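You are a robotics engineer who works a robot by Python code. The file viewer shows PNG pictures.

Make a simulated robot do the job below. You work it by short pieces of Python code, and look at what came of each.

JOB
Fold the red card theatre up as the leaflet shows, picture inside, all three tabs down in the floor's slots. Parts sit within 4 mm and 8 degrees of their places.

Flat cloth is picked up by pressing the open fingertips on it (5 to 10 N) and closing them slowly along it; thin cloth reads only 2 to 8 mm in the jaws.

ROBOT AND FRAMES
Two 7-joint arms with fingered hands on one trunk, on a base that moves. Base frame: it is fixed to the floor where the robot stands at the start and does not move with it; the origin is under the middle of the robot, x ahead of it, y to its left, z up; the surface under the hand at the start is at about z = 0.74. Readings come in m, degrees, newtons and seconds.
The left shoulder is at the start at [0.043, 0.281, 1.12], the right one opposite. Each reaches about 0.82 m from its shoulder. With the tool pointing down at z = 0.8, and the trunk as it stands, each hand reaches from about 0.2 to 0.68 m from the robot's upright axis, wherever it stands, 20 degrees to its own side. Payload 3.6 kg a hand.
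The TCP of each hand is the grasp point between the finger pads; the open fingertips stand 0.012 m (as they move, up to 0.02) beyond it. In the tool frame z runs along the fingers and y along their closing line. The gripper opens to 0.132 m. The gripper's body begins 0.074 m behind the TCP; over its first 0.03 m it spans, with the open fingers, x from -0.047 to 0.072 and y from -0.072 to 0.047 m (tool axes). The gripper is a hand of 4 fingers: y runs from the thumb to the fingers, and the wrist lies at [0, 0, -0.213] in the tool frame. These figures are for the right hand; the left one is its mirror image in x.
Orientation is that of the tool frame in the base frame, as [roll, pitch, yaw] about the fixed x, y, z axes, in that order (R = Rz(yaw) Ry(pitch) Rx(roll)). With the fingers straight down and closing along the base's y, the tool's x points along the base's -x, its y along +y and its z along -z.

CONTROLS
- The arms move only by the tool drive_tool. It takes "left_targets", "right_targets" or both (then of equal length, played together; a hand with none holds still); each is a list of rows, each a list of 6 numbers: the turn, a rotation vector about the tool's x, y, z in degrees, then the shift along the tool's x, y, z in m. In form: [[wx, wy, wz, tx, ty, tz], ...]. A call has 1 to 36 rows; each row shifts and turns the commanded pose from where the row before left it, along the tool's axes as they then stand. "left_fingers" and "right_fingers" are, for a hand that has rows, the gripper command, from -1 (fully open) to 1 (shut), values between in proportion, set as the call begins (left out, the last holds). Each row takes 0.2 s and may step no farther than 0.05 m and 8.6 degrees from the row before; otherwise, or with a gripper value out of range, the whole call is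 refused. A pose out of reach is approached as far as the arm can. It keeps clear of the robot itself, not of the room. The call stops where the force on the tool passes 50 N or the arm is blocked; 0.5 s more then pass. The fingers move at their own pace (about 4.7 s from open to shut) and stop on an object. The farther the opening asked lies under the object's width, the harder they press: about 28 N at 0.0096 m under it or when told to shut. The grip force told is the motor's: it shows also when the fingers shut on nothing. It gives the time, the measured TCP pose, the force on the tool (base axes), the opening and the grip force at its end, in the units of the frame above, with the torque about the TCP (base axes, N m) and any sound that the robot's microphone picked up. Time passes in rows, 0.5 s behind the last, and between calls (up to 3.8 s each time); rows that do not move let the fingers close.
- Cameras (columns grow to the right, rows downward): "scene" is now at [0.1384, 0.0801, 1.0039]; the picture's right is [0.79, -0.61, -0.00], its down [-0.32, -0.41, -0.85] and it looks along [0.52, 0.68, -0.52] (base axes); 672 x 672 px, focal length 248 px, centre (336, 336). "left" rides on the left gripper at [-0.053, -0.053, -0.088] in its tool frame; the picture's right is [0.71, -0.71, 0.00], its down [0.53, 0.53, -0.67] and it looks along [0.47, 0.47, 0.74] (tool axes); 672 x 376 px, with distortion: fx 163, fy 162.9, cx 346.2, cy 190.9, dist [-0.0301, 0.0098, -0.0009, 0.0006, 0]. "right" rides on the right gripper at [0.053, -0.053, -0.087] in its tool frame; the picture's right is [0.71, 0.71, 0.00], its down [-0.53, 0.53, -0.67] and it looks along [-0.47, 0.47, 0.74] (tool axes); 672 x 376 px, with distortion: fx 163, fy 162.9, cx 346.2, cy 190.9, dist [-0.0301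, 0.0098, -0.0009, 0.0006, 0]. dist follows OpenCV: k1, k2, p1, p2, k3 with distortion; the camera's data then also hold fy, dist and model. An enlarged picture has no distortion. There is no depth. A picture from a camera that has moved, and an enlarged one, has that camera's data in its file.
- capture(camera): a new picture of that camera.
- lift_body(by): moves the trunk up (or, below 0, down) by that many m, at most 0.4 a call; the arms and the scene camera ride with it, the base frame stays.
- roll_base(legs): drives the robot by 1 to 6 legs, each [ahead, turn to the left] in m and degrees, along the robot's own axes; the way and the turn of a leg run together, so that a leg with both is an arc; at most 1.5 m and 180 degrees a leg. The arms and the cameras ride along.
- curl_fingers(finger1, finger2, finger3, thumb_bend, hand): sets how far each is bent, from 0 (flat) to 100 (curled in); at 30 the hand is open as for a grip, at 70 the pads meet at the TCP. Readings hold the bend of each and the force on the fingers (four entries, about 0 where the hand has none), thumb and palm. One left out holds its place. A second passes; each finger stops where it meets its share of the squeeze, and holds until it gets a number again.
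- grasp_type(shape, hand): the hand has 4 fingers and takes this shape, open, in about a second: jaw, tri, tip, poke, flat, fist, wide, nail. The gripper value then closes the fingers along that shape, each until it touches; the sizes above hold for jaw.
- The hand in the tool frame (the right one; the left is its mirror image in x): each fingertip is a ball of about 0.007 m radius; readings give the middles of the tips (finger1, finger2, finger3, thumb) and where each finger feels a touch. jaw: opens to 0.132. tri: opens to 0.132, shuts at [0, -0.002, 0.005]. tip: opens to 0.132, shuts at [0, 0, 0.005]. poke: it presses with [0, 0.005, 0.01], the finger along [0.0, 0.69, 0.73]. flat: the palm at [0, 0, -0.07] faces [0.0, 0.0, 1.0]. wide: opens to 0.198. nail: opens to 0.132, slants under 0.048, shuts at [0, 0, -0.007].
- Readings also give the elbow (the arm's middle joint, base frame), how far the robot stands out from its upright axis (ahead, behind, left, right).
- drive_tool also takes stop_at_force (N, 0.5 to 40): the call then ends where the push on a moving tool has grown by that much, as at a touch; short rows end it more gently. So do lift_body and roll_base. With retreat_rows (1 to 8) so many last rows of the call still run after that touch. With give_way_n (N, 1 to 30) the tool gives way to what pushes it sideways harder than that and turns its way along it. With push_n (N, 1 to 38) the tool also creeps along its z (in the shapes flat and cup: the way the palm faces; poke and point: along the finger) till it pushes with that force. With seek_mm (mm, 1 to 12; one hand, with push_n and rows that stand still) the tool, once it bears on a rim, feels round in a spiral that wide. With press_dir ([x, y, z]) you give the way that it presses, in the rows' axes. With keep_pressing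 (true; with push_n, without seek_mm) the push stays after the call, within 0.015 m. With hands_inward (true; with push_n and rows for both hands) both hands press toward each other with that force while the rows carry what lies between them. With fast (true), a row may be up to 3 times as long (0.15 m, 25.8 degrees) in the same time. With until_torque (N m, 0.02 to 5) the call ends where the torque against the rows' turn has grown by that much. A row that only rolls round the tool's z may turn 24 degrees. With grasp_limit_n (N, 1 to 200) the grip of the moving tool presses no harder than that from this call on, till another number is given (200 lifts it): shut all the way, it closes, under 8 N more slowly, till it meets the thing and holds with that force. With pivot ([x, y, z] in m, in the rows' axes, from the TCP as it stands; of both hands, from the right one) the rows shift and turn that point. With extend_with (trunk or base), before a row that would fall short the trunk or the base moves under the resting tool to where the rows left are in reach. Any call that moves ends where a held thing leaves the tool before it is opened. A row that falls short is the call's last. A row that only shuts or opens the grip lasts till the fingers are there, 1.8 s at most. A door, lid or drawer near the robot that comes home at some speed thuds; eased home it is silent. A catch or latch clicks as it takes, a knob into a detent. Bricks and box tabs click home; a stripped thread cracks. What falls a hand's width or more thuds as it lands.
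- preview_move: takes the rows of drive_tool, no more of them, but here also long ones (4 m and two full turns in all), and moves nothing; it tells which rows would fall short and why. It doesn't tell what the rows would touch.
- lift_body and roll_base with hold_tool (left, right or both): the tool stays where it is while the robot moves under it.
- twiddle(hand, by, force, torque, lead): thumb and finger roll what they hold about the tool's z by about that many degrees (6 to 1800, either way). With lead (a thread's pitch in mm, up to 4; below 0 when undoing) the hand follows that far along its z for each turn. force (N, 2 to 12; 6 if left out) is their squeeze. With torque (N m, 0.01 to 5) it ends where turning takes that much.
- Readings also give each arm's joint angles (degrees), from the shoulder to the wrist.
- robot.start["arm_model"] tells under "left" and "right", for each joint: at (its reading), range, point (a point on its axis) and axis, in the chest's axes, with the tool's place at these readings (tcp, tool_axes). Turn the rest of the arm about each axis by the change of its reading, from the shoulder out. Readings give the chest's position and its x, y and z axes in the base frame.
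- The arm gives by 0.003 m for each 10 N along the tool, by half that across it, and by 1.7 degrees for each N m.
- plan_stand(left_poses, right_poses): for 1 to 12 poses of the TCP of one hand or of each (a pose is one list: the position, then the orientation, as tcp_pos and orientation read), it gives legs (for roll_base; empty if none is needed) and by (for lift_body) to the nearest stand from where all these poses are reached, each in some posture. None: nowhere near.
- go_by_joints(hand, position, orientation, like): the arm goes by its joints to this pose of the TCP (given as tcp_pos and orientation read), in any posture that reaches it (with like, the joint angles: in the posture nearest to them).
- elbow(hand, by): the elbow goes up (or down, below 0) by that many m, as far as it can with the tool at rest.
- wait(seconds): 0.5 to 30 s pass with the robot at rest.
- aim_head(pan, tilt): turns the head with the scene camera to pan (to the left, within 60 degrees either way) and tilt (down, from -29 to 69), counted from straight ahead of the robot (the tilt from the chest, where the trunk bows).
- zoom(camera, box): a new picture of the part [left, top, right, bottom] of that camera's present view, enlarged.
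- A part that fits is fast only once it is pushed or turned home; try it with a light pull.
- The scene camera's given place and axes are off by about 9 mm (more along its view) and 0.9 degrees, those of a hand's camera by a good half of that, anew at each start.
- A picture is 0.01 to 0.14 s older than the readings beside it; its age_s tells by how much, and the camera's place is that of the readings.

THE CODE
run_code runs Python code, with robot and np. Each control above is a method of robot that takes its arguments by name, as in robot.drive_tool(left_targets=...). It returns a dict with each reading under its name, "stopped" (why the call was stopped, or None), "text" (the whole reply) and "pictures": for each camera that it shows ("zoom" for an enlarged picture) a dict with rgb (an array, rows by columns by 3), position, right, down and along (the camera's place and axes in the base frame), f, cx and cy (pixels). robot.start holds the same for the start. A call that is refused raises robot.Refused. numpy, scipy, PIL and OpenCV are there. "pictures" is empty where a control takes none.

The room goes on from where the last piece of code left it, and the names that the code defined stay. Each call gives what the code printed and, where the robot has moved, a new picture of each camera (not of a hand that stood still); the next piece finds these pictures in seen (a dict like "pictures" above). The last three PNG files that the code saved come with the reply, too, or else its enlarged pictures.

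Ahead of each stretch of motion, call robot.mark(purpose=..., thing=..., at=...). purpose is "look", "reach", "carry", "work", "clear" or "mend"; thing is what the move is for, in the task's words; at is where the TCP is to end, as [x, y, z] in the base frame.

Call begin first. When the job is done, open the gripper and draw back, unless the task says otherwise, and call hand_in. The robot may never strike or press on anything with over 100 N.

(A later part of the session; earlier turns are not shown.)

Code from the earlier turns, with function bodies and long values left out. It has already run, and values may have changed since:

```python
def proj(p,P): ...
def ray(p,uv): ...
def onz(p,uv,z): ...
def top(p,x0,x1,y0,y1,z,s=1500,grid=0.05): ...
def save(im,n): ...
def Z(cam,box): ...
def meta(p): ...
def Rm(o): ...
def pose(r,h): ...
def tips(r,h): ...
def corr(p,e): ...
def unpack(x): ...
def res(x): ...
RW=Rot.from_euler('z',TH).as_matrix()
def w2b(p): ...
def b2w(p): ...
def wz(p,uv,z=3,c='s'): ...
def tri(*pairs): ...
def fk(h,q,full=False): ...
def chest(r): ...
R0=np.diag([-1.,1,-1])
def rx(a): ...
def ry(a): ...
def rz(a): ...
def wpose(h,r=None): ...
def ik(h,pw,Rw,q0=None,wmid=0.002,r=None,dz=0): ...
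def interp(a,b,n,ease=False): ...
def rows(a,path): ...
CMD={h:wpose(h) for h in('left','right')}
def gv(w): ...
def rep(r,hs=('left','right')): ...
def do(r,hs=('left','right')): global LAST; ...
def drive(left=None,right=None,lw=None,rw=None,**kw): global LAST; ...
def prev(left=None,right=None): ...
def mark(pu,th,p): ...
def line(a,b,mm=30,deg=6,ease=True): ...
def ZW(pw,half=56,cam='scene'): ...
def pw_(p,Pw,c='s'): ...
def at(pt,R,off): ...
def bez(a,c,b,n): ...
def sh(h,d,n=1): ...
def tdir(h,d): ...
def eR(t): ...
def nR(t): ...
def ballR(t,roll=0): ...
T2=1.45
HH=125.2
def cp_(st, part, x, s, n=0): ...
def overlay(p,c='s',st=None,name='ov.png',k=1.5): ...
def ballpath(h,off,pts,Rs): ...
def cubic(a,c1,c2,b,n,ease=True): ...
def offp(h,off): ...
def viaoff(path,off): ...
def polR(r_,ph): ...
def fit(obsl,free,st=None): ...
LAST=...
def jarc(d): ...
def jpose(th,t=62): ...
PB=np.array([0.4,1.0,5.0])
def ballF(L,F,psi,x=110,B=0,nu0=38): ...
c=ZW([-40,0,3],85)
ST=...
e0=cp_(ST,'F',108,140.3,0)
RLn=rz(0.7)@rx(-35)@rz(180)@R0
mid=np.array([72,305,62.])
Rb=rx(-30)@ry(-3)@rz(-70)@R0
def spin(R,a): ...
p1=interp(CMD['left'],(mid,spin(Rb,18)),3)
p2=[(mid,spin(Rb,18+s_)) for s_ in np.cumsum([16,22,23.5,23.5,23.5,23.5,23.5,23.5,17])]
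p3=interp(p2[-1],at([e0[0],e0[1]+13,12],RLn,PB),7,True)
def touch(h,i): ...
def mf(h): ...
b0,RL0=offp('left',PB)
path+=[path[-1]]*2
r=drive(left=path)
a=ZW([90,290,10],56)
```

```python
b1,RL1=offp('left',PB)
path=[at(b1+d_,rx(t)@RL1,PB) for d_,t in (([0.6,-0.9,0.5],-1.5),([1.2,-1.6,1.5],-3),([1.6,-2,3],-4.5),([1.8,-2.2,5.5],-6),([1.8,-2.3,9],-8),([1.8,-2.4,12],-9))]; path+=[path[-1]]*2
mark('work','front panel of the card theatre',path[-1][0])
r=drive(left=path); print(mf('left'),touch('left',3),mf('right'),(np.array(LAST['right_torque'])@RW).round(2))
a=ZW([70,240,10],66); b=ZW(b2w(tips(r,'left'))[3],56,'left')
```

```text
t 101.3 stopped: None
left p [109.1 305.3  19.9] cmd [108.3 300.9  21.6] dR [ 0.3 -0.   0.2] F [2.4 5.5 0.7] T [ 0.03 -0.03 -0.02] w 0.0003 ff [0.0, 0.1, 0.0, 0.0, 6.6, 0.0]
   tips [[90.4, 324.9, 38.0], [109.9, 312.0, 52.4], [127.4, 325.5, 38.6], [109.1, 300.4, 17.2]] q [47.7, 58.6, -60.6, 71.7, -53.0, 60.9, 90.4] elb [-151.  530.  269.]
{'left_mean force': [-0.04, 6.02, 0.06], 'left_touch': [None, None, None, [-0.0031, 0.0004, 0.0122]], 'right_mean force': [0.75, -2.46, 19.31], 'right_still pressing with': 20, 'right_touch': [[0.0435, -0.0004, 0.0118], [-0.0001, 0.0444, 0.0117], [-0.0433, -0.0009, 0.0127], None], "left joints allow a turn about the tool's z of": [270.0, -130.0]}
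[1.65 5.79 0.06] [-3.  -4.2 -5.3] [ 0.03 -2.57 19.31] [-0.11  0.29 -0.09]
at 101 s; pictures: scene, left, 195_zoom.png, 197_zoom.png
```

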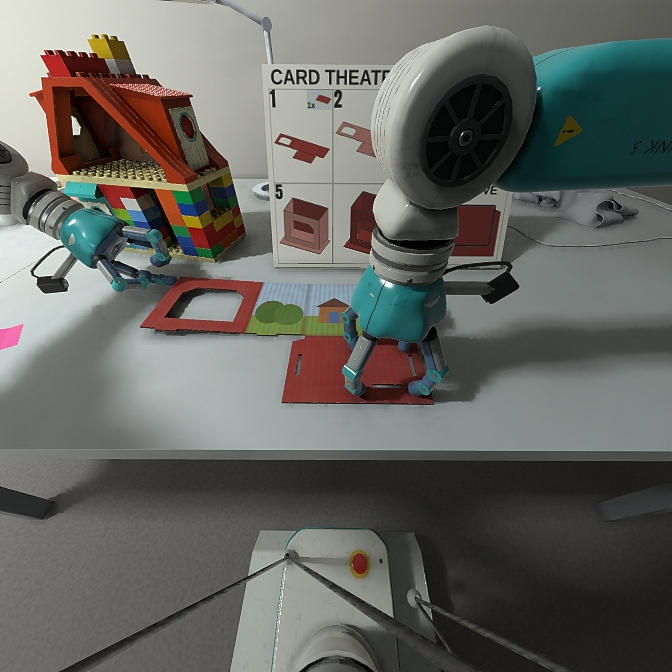

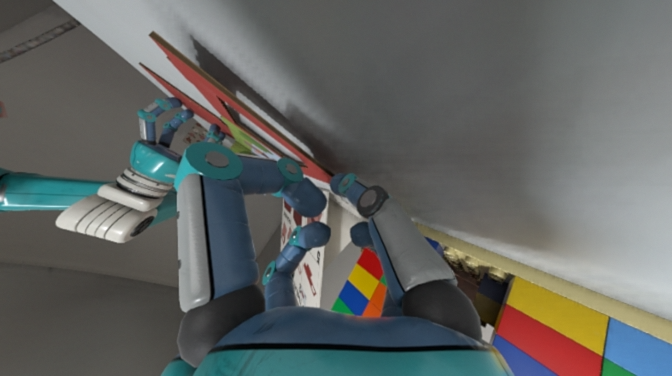

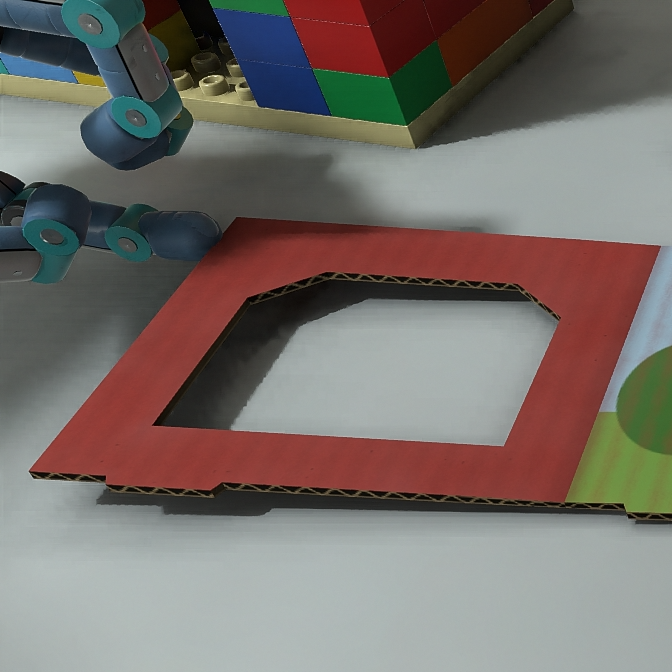

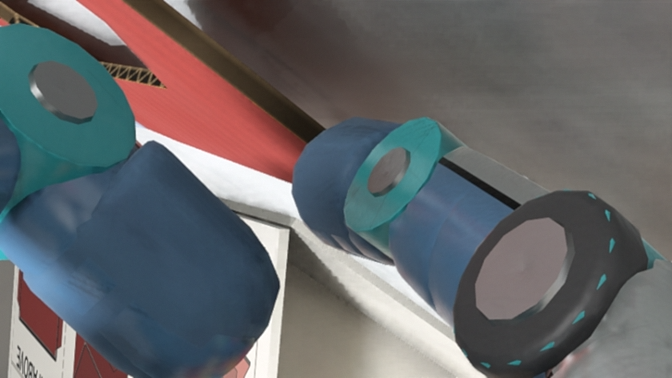

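```python
c=ZW([-40,0,3],85)
ST=fit([('s',a,[(('F',2.3,140.3,T2),(28,471)),(('F',HH,140.3,T2),(235,217)),(('F',HH,0,T2),(661,246)),(('F',2.3,0,T2),(564,502)),(('F',22.5,22.2,T2),(504,446)),(('F',22.5,118.3,T2),(152,426))])],['x','y','yaw','F'],dict(ST,F=4))
bb=b2w(tips(LAST,'left'))[3]
print(bb,offp('left',PB)[0],cp_(ST,'F',106,140.3,T2),cp_(ST,'F',106,140.3,-T2))
a2=ZW(bb,28); print(pw_(a2,bb),pw_(a2,bb+[0,-7,0]),pw_(a2,bb+[0,0,-7]))
overlay(a2,name='o1.png',k=1); overlay(b,'l',name='o2.png',k=1.5); overlay(c,name='o3.png',k=1.5)
```

```text
{'x': 3.89, 'y': 6.07, 'yaw': 0.06, 'R': 88.77, 'L': 0, 'F': 4.57, 'B': 0, 'z': 0, 'roll': 0, 'pitch': 0} res [ 2.1 -1.3 -0.6  0.7 -2.5  2.4  0.5  0.3 -0.6  1.2  0.4 -1. ]
[109.0593 300.3764  17.1669] [108.7692 296.5422  18.9013] [109.606  296.009   14.0643] [109.6058 296.2398  11.1735]
[338.3213 332.1771] [389.4508 332.4885] [362.1327 375.437 ]
at 101 s; pictures: o1.png, o2.png, o3.png
```

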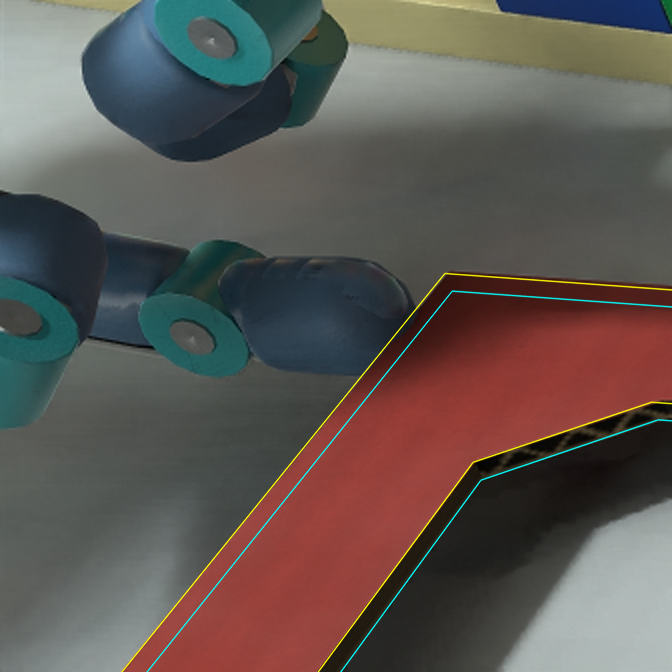

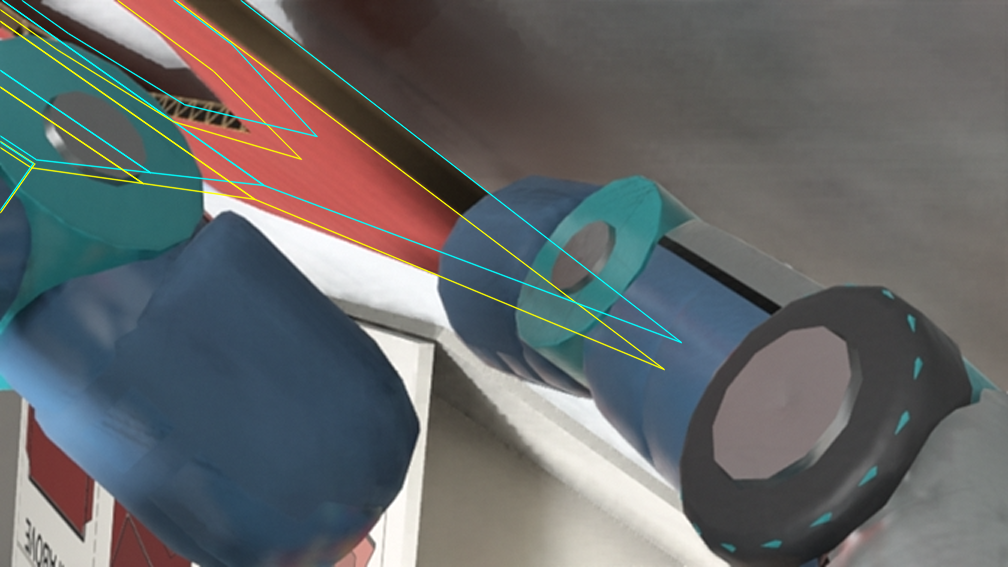

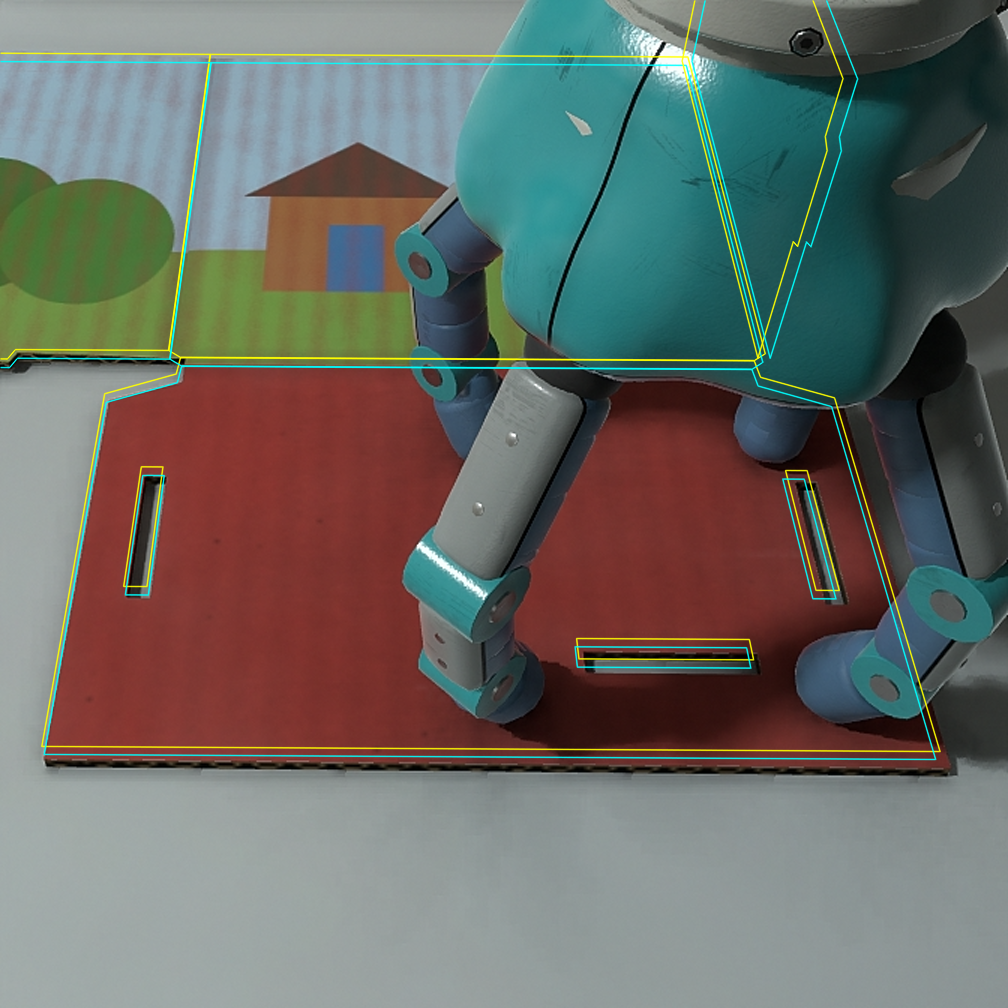

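```python
obF=('s',c,[(('floor',-101.7,83.2,T2),(29,505)),(('floor',-101.7,-83.2,T2),(631,508)),(('floor',-11.8,83.2,T2),(70,267))])
ST=fit([('s',a,[(('F',2.3,140.3,T2),(28,471)),(('F',HH,140.3,T2),(235,217)),(('F',HH,0,T2),(661,246)),(('F',2.3,0,T2),(564,502)),(('F',22.5,22.2,T2),(504,446)),(('F',22.5,118.3,T2),(152,426))]),obF],['x','y','yaw','F','L'],dict(ST,F=4))
b2,RL2=offp('left',PB); al0=ST['L']+ST['F']
def bF(L,F,ps): return ballF(L,F,ps+al0,x=108)
dB=b2-bF(ST['L'],ST['F'],0); print(dB)
L0,F0=ST['L'],ST['F']
prof=[(L0,F0+1.5,-1,.95),(L0,F0+4,-3,.85),(L0,F0+7.5,-5,.75),(L0+.5,15,-8,.6),(L0+1.5,18.5,-11,.5),(L0+3,20,-13,.45)]
path=[at(bF(L,F,ps)+dB*k,rx(ps)@RL2,PB) for L,F,ps,k in prof]; path+=[path[-1]]*3
prev(path)
mark('work','left side wall of the card theatre',path[-1][0])
r=drive(left=path); print(mf('left'),touch('left',3),mf('right'))
a=ZW([60,230,30],70); b=ZW(b2w(tips(r,'left'))[3],56,'left')
```

```text
{'x': 1.55, 'y': 5.06, 'yaw': -0.11, 'R': 88.77, 'L': 1.51, 'F': 2.6, 'B': 0, 'z': 0, 'roll': 0, 'pitch': 0} res [ 0.5 -0.2 -0.   0.6 -0.9  0.3  0.4 -0.3 -0.7  0.5 -0.7 -0.5 -0.2 -1.1  0.3  1.   1.4 -0.5]
[-1.3538 -3.4014 -0.8575]
every row is in reach
left 
t 103.5 stopped: None
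left p [110.3 293.9  69.6] cmd [109.  291.2  71.9] dR [-0.   0.   0.1] F [0.3 4.7 1.3] T [0.04 0.01 0.01] w 0.0003 ff [0.0, 0.1, 0.1, 0.0, 4.7, 0.0]
   tips [[91.7, 317.2, 82.7], [111.2, 307.9, 99.7], [128.7, 317.8, 83.2], [110.3, 290.2, 67.0]] q [44.8, 59.0, -53.4, 70.9, -42.0, 66.5, 85.1] elb [-165.  537.  265.]
{'left_mean force': [-0.11, 4.88, 1.09], 'left_touch': [None, None, None, [-0.0037, 0.0001, 0.0134]], 'right_mean force': [-0.07, -2.57, 20.3], 'right_still pressing with': 20, 'right_touch': [[0.0422, -0.0007, 0.0122], [0.0005, 0.0433, 0.0134], [-0.0411, -0.0015, 0.0138], None], "left joints allow a turn about the tool's z of": [270.0, -130.0]}
[1.26 4.72 1.09] [-3.5 -8.  -4. ] [-0.79 -2.45 20.3 ]
at 104 s; pictures: scene, left, 206_zoom.png, 208_zoom.png
```

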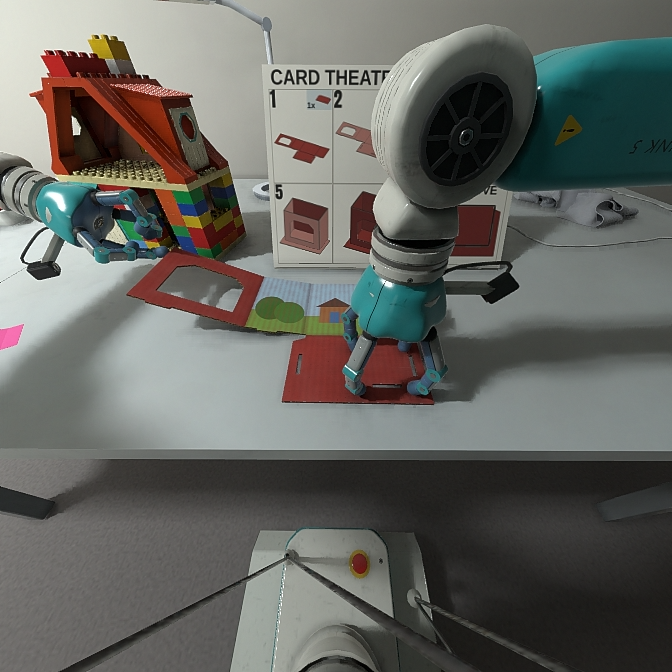

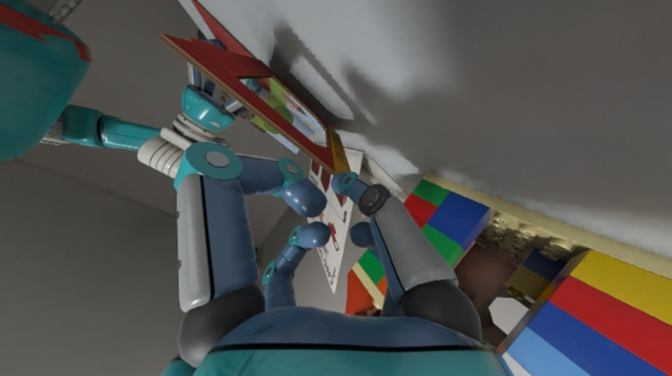

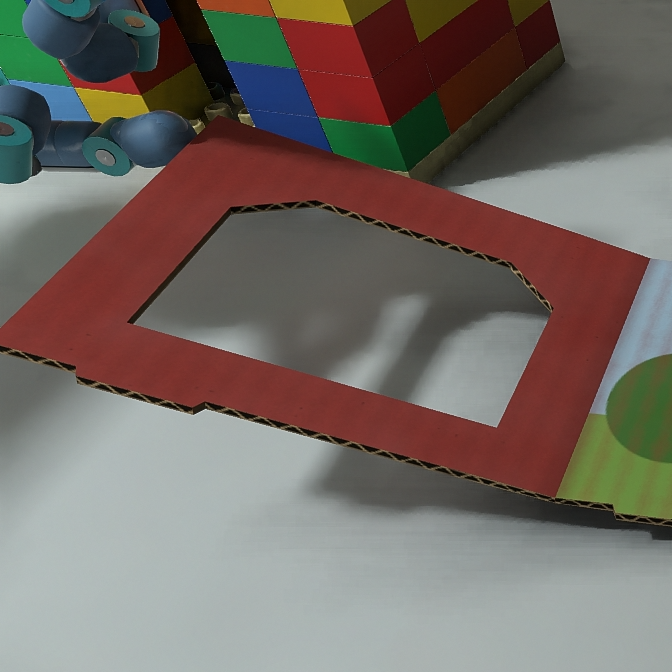

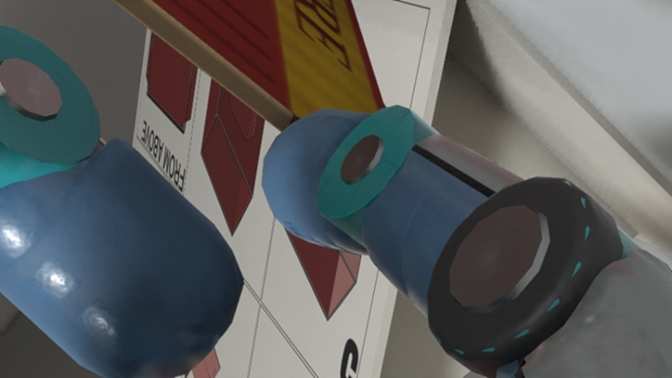

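```python
ST=fit([('s',a,[(('F',HH,140.3,T2),(219,115)),(('F',HH,0,T2),(650,258)),(('F',2.3,0,T2),(555,496)),(('F',22.5,22.2,T2),(497,427)),(('F',22.5,118.3,T2),(128,322))]),obF],['x','y','yaw','F','L'],dict(ST,F=16,L=6))
def moments():
    f=-mf('left'); t=cp_(ST,'F',108,140.3,0); al=np.radians(ST['L']+ST['F'])
    print('M_F,M_L',[round(np.cross(t-cp_(ST,p,108,0,0),f)[0]/1000,3) for p in 'FL'],'fn,ft',round(-f[1]*np.sin(al)+f[2]*np.cos(al),2),round(-f[1]*np.cos(al)-f[2]*np.sin(al),2),'ball-tip',b2w(tips(LAST,'left'))[3]-t,'cmd-tip',offp('left',PB)[0]-t)
moments()
```

```text
{'x': 1.61, 'y': 4.35, 'yaw': -0.62, 'R': 88.77, 'L': 8.83, 'F': 12.74, 'B': 0, 'z': 0, 'roll': 0, 'pitch': 0} res [-1.6  0.4  0.3  0.4  0.6  0.5 -0.7  0.1 -1.2 -0.2 -0.5 -3.7  0.2  3.2  3.5 -2.2]
M_F,M_L [np.float64(0.101), np.float64(0.073)] fn,ft 0.72 4.79 ball-tip [-2.3593  7.4471  1.6841] cmd-tip [-3.1406  3.5511  4.9439]
at 104 s; pictures: none, as the robot has not moved
```

```python
ST.update(x=1.2,y=5.2,yaw=0.0)
b3,RL3=offp('left',PB)
def tipball(L,F,off): return cp_(dict(ST,L=L,F=F),'F',107.5,140.3,0)+np.array(off)
prof=[(11,15,0),(16,17,0),(23,19,1),(31,20,2),(39,21,4),(47,22,6),(55,23,8),(62,24.5,10),(69,26,12),(75,28,14),(80,30,16),(85,32,17),(88,34,18),(90,35,18)]
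def boff(L,F,ps):
    k=min(1,(L+F-21)/60); return np.array([0,4.5,4.8])*(1-k)+np.array([0,5.0,6.0])*k
path=[at(tipball(L,F,boff(L,F,ps)),rx(ps)@RL3,PB) for L,F,ps in prof]; path+=[path[-1]]*2
print(b3,tipball(11,15,boff(11,15,0)),[round(float(np.linalg.norm(x[3:]))*1000) for x in rows(CMD['left'],path)])
p4=[at(tipball(90,F,[0,4,7.5]),rx(ps)@RL3,PB) for F,ps in((50,21),(70,24),(90,26))]
t=robot.preview_move(left_targets=rows(CMD['left'],path+p4))['text']; print(t)
if t.startswith('every row'):
    mark('work','left side wall of the card theatre',path[-1][0])
    r=drive(left=path); print(mf('left'),touch('left',3),mf('right'))
    a=ZW([50,50,110],100); b=ZW(b2w(tips(r,'left'))[3],70,'left')
```

```text
[109.4901 286.3374  70.2883] [108.7    284.4708  83.1373] [13, 24, 32, 33, 33, 33, 33, 30, 30, 27, 24, 23, 16, 10, 0, 0]
every row is in reach
left fingertips at the last pose, as now bent (base frame): [[0.527, 0.47, 0.854], [0.55, 0.46, 0.865], [0.563, 0.481, 0.854], [0.55, 0.458, 0.828]]
t 107.9 stopped: None
left p [111.    3.2 203.2] cmd [108.3   3.8 205.5] dR [-0.3  0.2 -0.1] F [ 0.4 -0.   0.2] T [-0.01 -0.02  0.01] w 0.0003 ff [0.0, 0.0, 0.1, 0.1, 0.0, 0.0]
   tips [[92.6, 21.4, 222.8], [112.0, 7.3, 236.2], [129.6, 21.8, 223.3], [110.9, 0.5, 199.6]] q [84.5, 39.2, -74.2, 86.9, -68.6, 49.8, 146.6] elb [-42. 393. 382.]
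{'left_mean force': [0.19, 0.25, -0.01], 'right_mean force': [-0.32, -1.9, 19.95], 'right_still pressing with': 20, 'right_touch': [[0.0427, -0.001, 0.0119], [-0.0001, 0.0436, 0.0132], [-0.0467, -0.0008, 0.0132], None], "left joints allow a turn about the tool's z of": [320.0, -100.0]}
[ 0.25  0.19 -0.01] None [-0.84 -1.73 19.95]
at 108 s; pictures: scene, left, 213_zoom.png, 215_zoom.png
```

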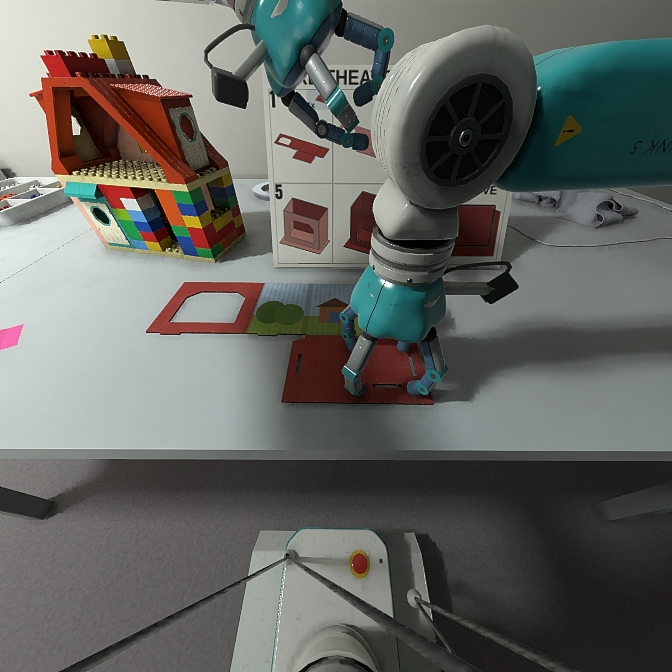

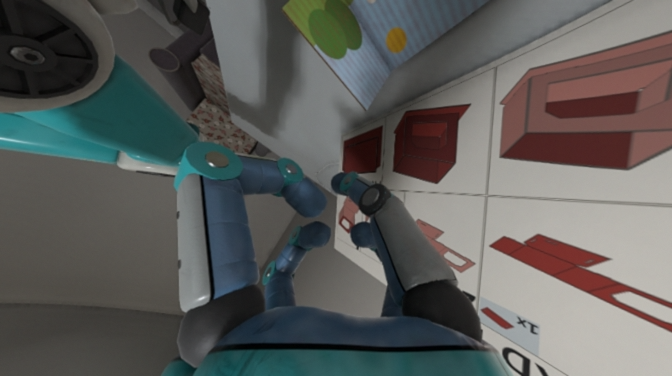

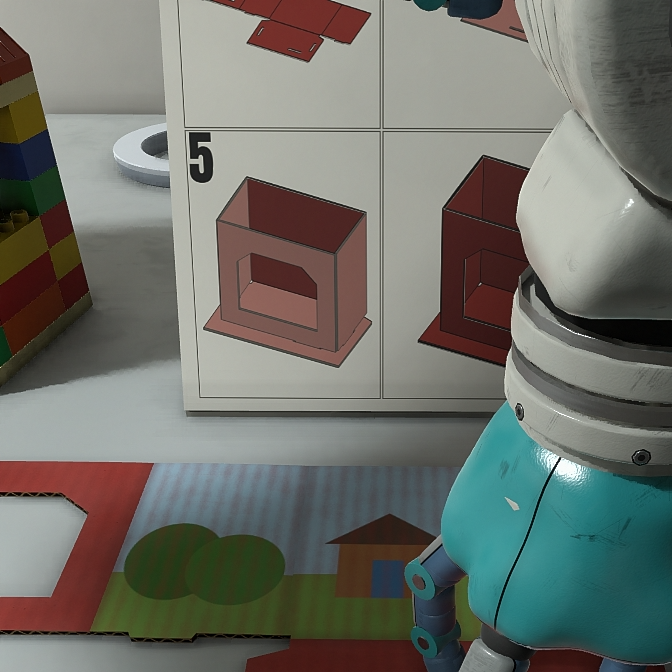

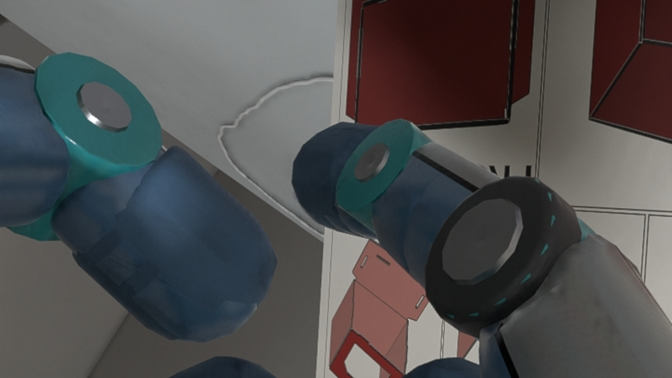

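```python
a=ZW([50,225,3],66); c=ZW([-40,0,3],85)
```

```text
at 108 s; pictures: 218_zoom.png, 220_zoom.png
```

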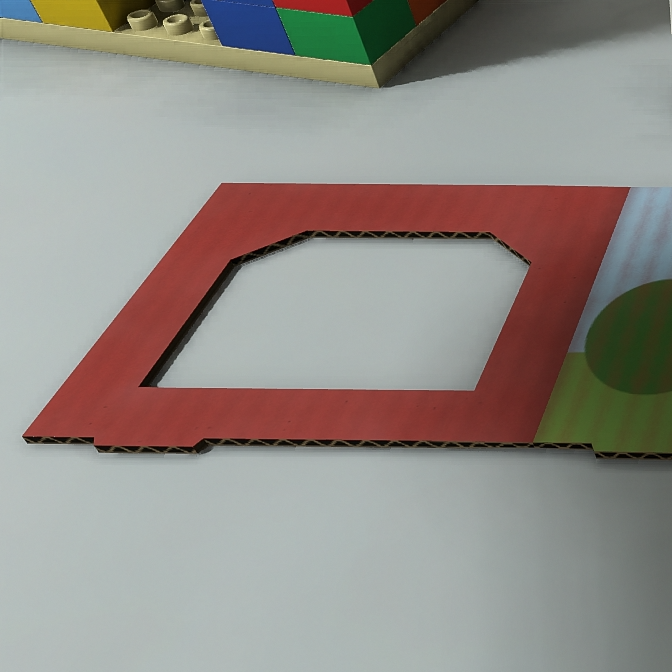

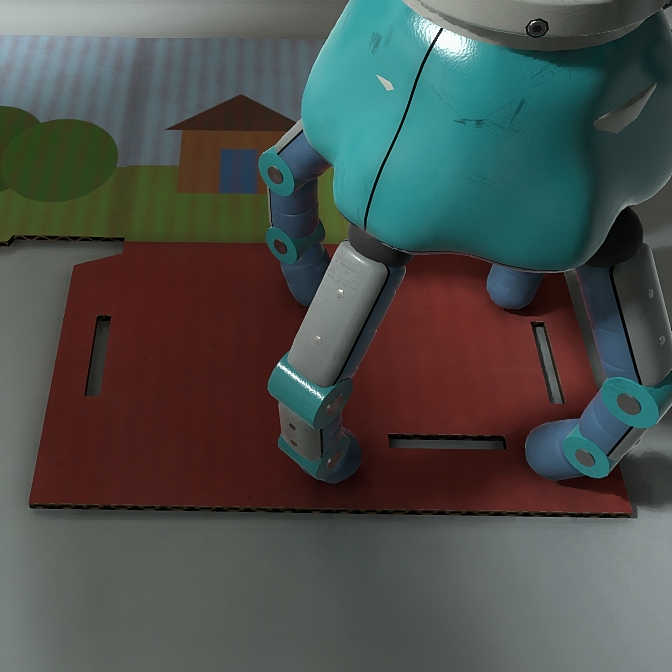

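```python
ST=fit([('s',a,[(('F',2.3,140.3,T2),(22,436)),(('F',HH,140.3,T2),(220,183)),(('F',HH,0,T2),(631,187)),(('F',2.3,0,T2),(533,442)),(('F',22.5,22.2,T2),(475,390)),(('F',22.5,118.3,T2),(139,387))]),('s',c,[(('floor',-101.7,83.2,T2),(29,504)),(('floor',-101.7,-83.2,T2),(632,512)),(('floor',-11.8,83.2,T2),(73,265))])],['x','y','yaw','F','L'],dict(ST,F=0,L=0))
ST.update(L=0,F=0)
XL=20; e0=cp_(ST,'F',XL,140.3,0); print(e0)
RLn=rz(ST['yaw'])@rx(-35)@rz(180)@R0
tg=at([e0[0],e0[1]+10,12],RLn,PB)
path=cubic(CMD['left'],[105,170,190],[30,300,110],tg,17)
mark('mend','front panel of the card theatre',tg[0])
drive(left=path)
r=drive(left=sh('left',[0,0,-9],8),stop_at_force=1.5)
r=drive(left=sh('left',[0,-9,0],8),stop_at_force=3.5)
b0,RL0=offp('left',PB); print(b0,touch('left',3))
a=ZW([30,280,10],56); b=ZW(b2w(tips(r,'left'))[3],56,'left')
```

```text
{'x': 1.12, 'y': 3.89, 'yaw': -0.57, 'R': 88.77, 'L': 0.66, 'F': -0.78, 'B': 0, 'z': 0, 'roll': 0, 'pitch': 0} res [ 0.1 -0.1  0.9  0.2 -0.4  0.1  0.3 -0.3 -0.5  0.6 -0.9 -0.1 -0.1 -1.1  0.2  0.1  0.6  0.9]
[ 23.9893 294.0813   1.45  ]
t 111.8 stopped: None
left p [ 24.6 306.7  12.1] cmd [ 23.6 307.8  15.5] dR [-0.1  0.1  0.2] F [ 0.5 -1.1  0.1] T [-0.02  0.01 -0.01] w 0.0003 ff [0.1, 0.0, 0.0, 0.0, 0.1, 0.0]
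   tips [[6.3, 322.7, 33.8], [25.4, 306.8, 45.3], [43.3, 322.3, 34.4], [24.5, 304.4, 8.2]] q [50.4, 72.9, -74.2, 99.4, -64.3, 46.0, 106.4] elb [-186.  572.  324.]
{'right_still pressing with': 20, 'right_touch': [[0.0445, -0.0004, 0.0129], [-0.0006, 0.0429, 0.0132], [-0.0445, 0.0004, 0.0127], None], "left joints allow a turn about the tool's z of": [280.0, -70.0]}
t 113.4 stopped: stopped in row 6 (left hand): the force on the tool changed by as much as was asked; the commanded pose now lies on the row's line, as far along as the tool got
left p [ 25.1 308.3  10.2] cmd [ 23.6 307.8   6.5] dR [-0.1  0.   0.2] F [-0.2 -1.1  1.1] T [-0.02 -0.01 -0.02] w 0.0003 ff [0.0, 0.1, 0.0, 0.0, 0.8, 0.0]
   tips [[6.8, 324.3, 31.8], [25.9, 308.4, 43.4], [43.8, 324.0, 32.5], [24.5, 305.0, 6.6]] q [50.1, 72.5, -74.2, 98.8, -64.4, 45.9, 106.0] elb [-187.  570.  322.]
{'left_touch': [None, None, None, [0.0003, -0.0033, 0.0105]], 'right_still pressing with': 20, 'right_touch': [[0.0435, -0.0002, 0.0134], [0.0016, 0.0448, 0.0126], [-0.0442, -0.0006, 0.0123], None], "left joints allow a turn about the tool's z of": [280.0, -70.0], 'stopped in row 6 (left hand)': "the force on the tool changed by as much as was asked; the commanded pose now lies on the row's line, as far along as the tool got"}
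t 115.6 stopped: stopped in row 8 (left hand): the force on the tool changed by as much as was asked; the commanded pose now lies on the row's line, as far along as the tool got
left p [ 25.7 301.2  10.5] cmd [ 25.1 299.3  10.2] dR [0. 0. 0.] F [-1.2  0.8  2.1] T [-0.02 -0.03 -0.02] w 0.0003 ff [0.0, 0.1, 0.0, 0.0, 3.0, 0.0]
   tips [[7.4, 317.2, 32.1], [26.5, 301.3, 43.7], [44.4, 316.9, 32.8], [26.1, 298.0, 5.7]] q [50.7, 72.0, -74.5, 99.2, -65.1, 45.6, 107.3] elb [-183.  569.  323.]
{'left_touch': [None, None, None, [0.0001, -0.0018, 0.0106]], 'right_still pressing with': 20, 'right_touch': [[0.0433, -0.0007, 0.0136], [0.0009, 0.0445, 0.013], [-0.0417, -0.0011, 0.013], None], "left joints allow a turn about the tool's z of": [280.0, -120.0], 'stopped in row 8 (left hand)': "the force on the tool changed by as much as was asked; the commanded pose now lies on the row's line, as far along as the tool got"}
[ 26.076  297.533    7.0213] [-0.3 -1.4 -4.9]
at 116 s; pictures: scene, left, 225_zoom.png, 227_zoom.png
```

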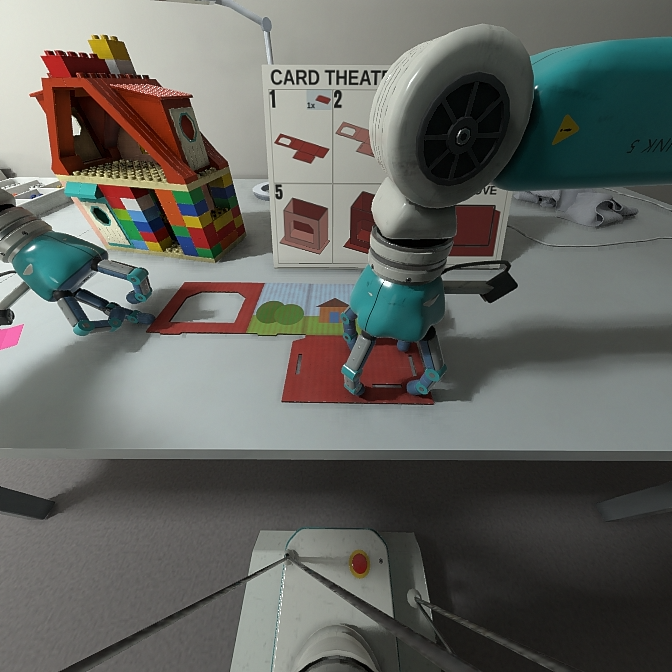

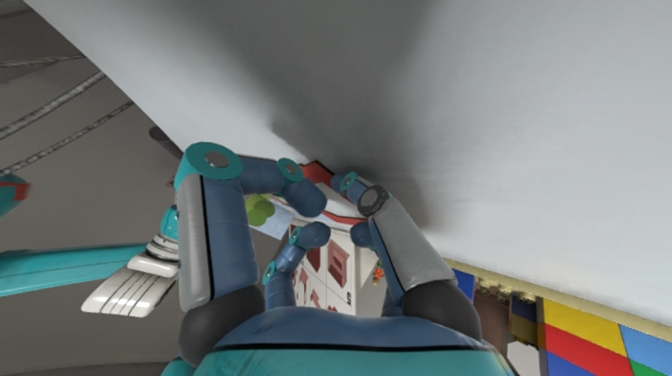

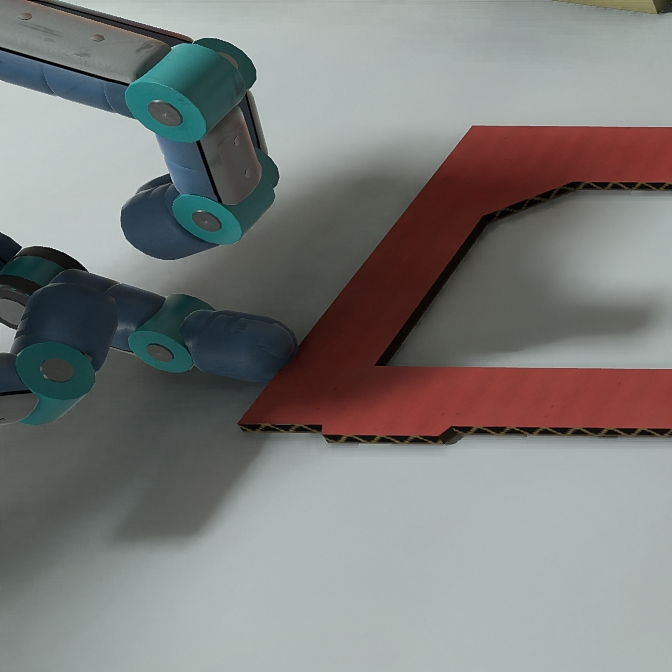

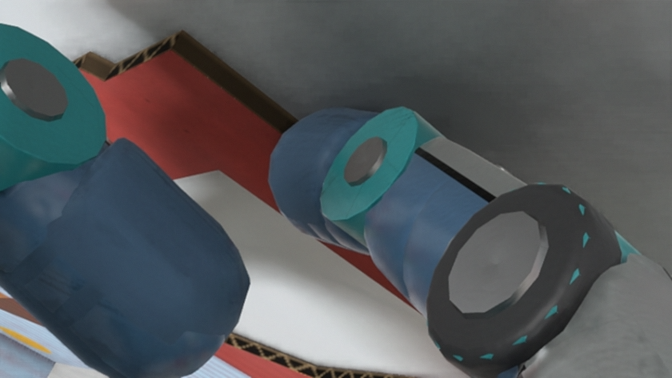

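```python
path=[at(b0+d_,rx(t)@RL0,PB) for d_,t in (([0.2,-1,0],-1),([0.4,-2,0.1],-2),([0.6,-2.8,0.3],-3),([0.8,-3.5,0.8],-4.5),([1,-4,1.8],-6),([1,-4.3,3.3],-7.5),([1,-4.5,5.8],-9),([1,-4.6,9.3],-11),([1,-4.7,12.3],-12))]; path+=[path[-1]]*2
mark('work','front panel of the card theatre',path[-1][0])
r=drive(left=path); print(mf('left'),touch('left',3),mf('right'))
a=ZW([45,235,10],70); b=ZW(b2w(tips(r,'left'))[3],56,'left'); c=ZW([-40,0,3],85)
```

```text
t 118.3 stopped: None
left p [ 27.2 301.1  18.8] cmd [ 26.7 297.2  22. ] dR [ 0.5 -0.2  0.4] F [1.2 6.7 0.1] T [ 0.05 -0.02  0.01] w 0.0003 ff [0.0, 0.0, 0.0, 0.1, 7.0, 0.0]
   tips [[8.7, 321.0, 36.7], [27.9, 307.8, 51.3], [45.7, 321.0, 37.6], [27.2, 297.6, 16.7]] q [42.7, 71.3, -66.3, 94.0, -50.3, 48.4, 91.4] elb [-201.  572.  300.]
{'left_mean force': [-0.51, 7.05, 0.5], 'left_touch': [None, None, None, [-0.0026, 0.002, 0.0119]], 'right_mean force': [1.5, -0.35, 18.29], 'right_still pressing with': 20, 'right_touch': [[0.0457, -0.0014, 0.011], [0.0001, 0.0441, 0.0131], [-0.0444, -0.0007, 0.0119], None], "left joints allow a turn about the tool's z of": [270.0, -140.0]}
[1.49 6.91 0.5 ] [-2.6 -6.6 -4.6] [ 1.34 -0.76 18.29]
at 118 s; pictures: scene, left, 231_zoom.png, 233_zoom.png, 235_zoom.png
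```

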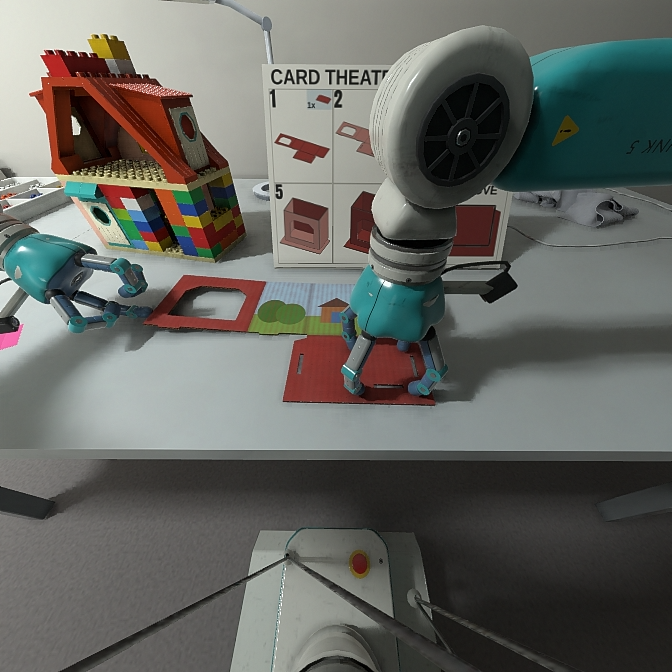

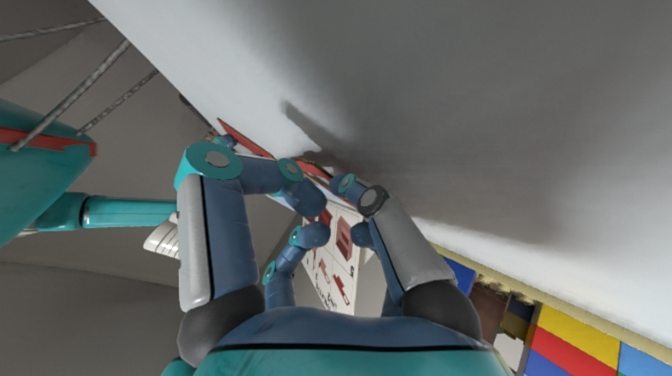

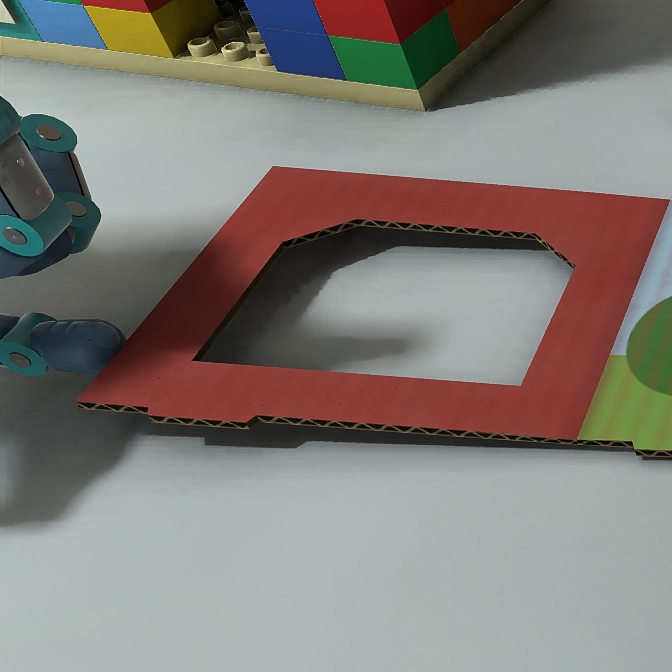

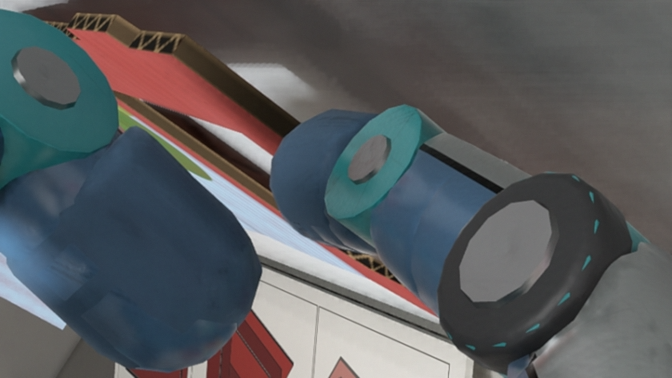

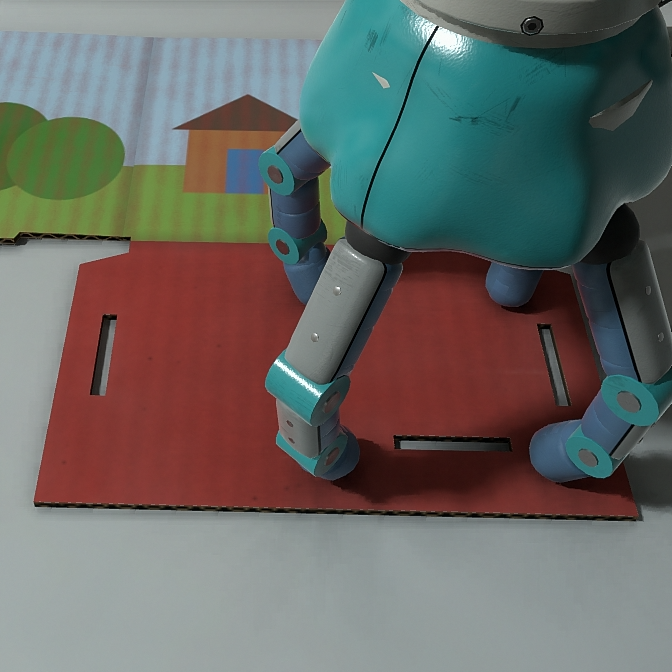

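```python
obF=('s',c,[(('floor',-101.7,83.2,T2),(34,502)),(('floor',-101.7,-83.2,T2),(638,516)),(('floor',-11.8,83.2,T2),(79,264))])
ST=fit([('s',a,[(('F',2.3,140.3,T2),(77,402)),(('F',HH,140.3,T2),(273,166)),(('F',HH,0,T2),(669,199)),(('F',2.3,0,T2),(578,439)),(('F',22.5,22.2,T2),(521,385)),(('F',22.5,118.3,T2),(192,360))]),obF],['x','y','yaw','F','L'],dict(ST,F=3,L=1))
b2,RL2=offp('left',PB); al0=ST['L']+ST['F']; XL=20
stat=np.array([0,0,2.0]); off0=b2-cp_(ST,'F',XL,140.3,0)-stat; print(off0)
def edgepose(L,F,rel,rad):
    da=L+F-al0; e=np.array([0,np.cos(np.radians(L+F)),np.sin(np.radians(L+F))])
    # rel: extra roll of the hand against the panel; the ball turns about the nail
    nb=np.array([0,5.8,4.8]); o=rx(da)@(off0-nb+rx(-rel)@nb)
    return at(cp_(dict(ST,L=L,F=F),'F',XL,140.3,0)+stat+o+rad*e,rx(da-rel)@RL2,PB)
mark('work','front panel of the card theatre',edgepose(0,32,12,0)[0])
path=[edgepose(L,F,rel,0) for L,F,rel in[(1.5,4.5,1),(1.6,6.5,3),(1.6,9,5),(1.3,12,8),(0.8,15,10),(0.3,17.5,12),(0,19,12)]]; path+=[path[-1]]*2
r=drive(left=path); f=mf('left'); print(f,touch('left',3))
ft=f[1]*np.cos(np.radians(19))+f[2]*np.sin(np.radians(19)); rad=0
if ft>2:
    rad=float(np.clip((ft-6.5)*0.5,-2,1.5)); print('rad',rad)
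    path=[edgepose(0,F,12,rad*min(1,(i+1)/2)) for i,F in enumerate([20,22,24.5,27,29.5,32,33])]; path+=[path[-1]]*2
    r=drive(left=path); f=mf('left'); print(f,touch('left',3))
a=ZW([45,225,40],76); b=ZW(b2w(tips(r,'left'))[3],56,'left')
```

```text
{'x': 0.92, 'y': 2.18, 'yaw': -1.05, 'R': 88.77, 'L': 1.92, 'F': 2.53, 'B': 0, 'z': 0, 'roll': 0, 'pitch': 0} res [-0.4 -0.6 -0.1  0.4  1.6  0.2 -0.7 -0.7 -0.2  0.5 -0.2  0.6 -0.2 -0.5 -0.2 -0.5  0.7  1. ]
[0.8258 1.1424 2.2845]
t 120.4 stopped: None
left p [ 28.5 295.9  52.8] cmd [ 26.6 290.4  53.4] dR [ 0.5 -0.2  0.3] F [2.7 7.8 1.1] T [0.03 0.01 0.05] w 0.0003 ff [0.1, 0.1, 0.0, 0.0, 7.6, 0.0]
   tips [[10.1, 315.0, 71.6], [29.2, 301.2, 85.6], [47.0, 315.0, 72.5], [28.8, 291.7, 49.1]] q [47.2, 74.7, -67.5, 99.8, -53.4, 48.1, 99.3] elb [-199.  577.  322.]
{'left_mean force': [-0.5, 7.96, 1.7], 'left_touch': [None, None, None, [-0.0024, 0.0001, 0.0124]], 'right_mean force': [1.53, -0.85, 19.52], 'right_still pressing with': 20, 'right_touch': [[0.0446, 0.001, 0.0125], [0.0001, 0.0444, 0.0126], [-0.0444, 0.0003, 0.0127], None], "left joints allow a turn about the tool's z of": [280.0, -130.0]}
[1.75 7.78 1.7 ] [-2.7 -4.5 -5.1]
rad 0.7048001903699257
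t 122.5 stopped: None
left p [ 26.1 277.8  86.6] cmd [ 26.3 274.8  85.9] dR [ 0.2 -0.2 -0.2] F [0.9 4.5 1.6] T [ 0.04 -0.02 -0.04] w 0.0003 ff [0.1, 0.0, 0.0, 0.0, 3.9, 0.0]
   tips [[7.8, 292.0, 109.4], [26.8, 275.1, 119.7], [44.8, 291.5, 110.2], [26.4, 274.6, 82.0]] q [61.2, 76.0, -74.6, 109.9, -71.5, 50.8, 124.8] elb [-177.  570.  367.]
{'left_mean force': [-0.03, 3.77, 1.21], 'left_touch': [None, None, None, [0.0008, 0.0003, 0.0128]], 'right_mean force': [1.21, -2.11, 20.13], 'right_still pressing with': 20, 'right_touch': [[0.0435, -0.0004, 0.0129], [0.0006, 0.0435, 0.0131], [-0.0439, -0.0004, 0.0123], None], "left joints allow a turn about the tool's z of": [300.0, -50.0]}
[1.03 3.63 1.21] [ 0.5 -3.6 -6.3]
at 123 s; pictures: scene, left, 240_zoom.png, 242_zoom.png
```

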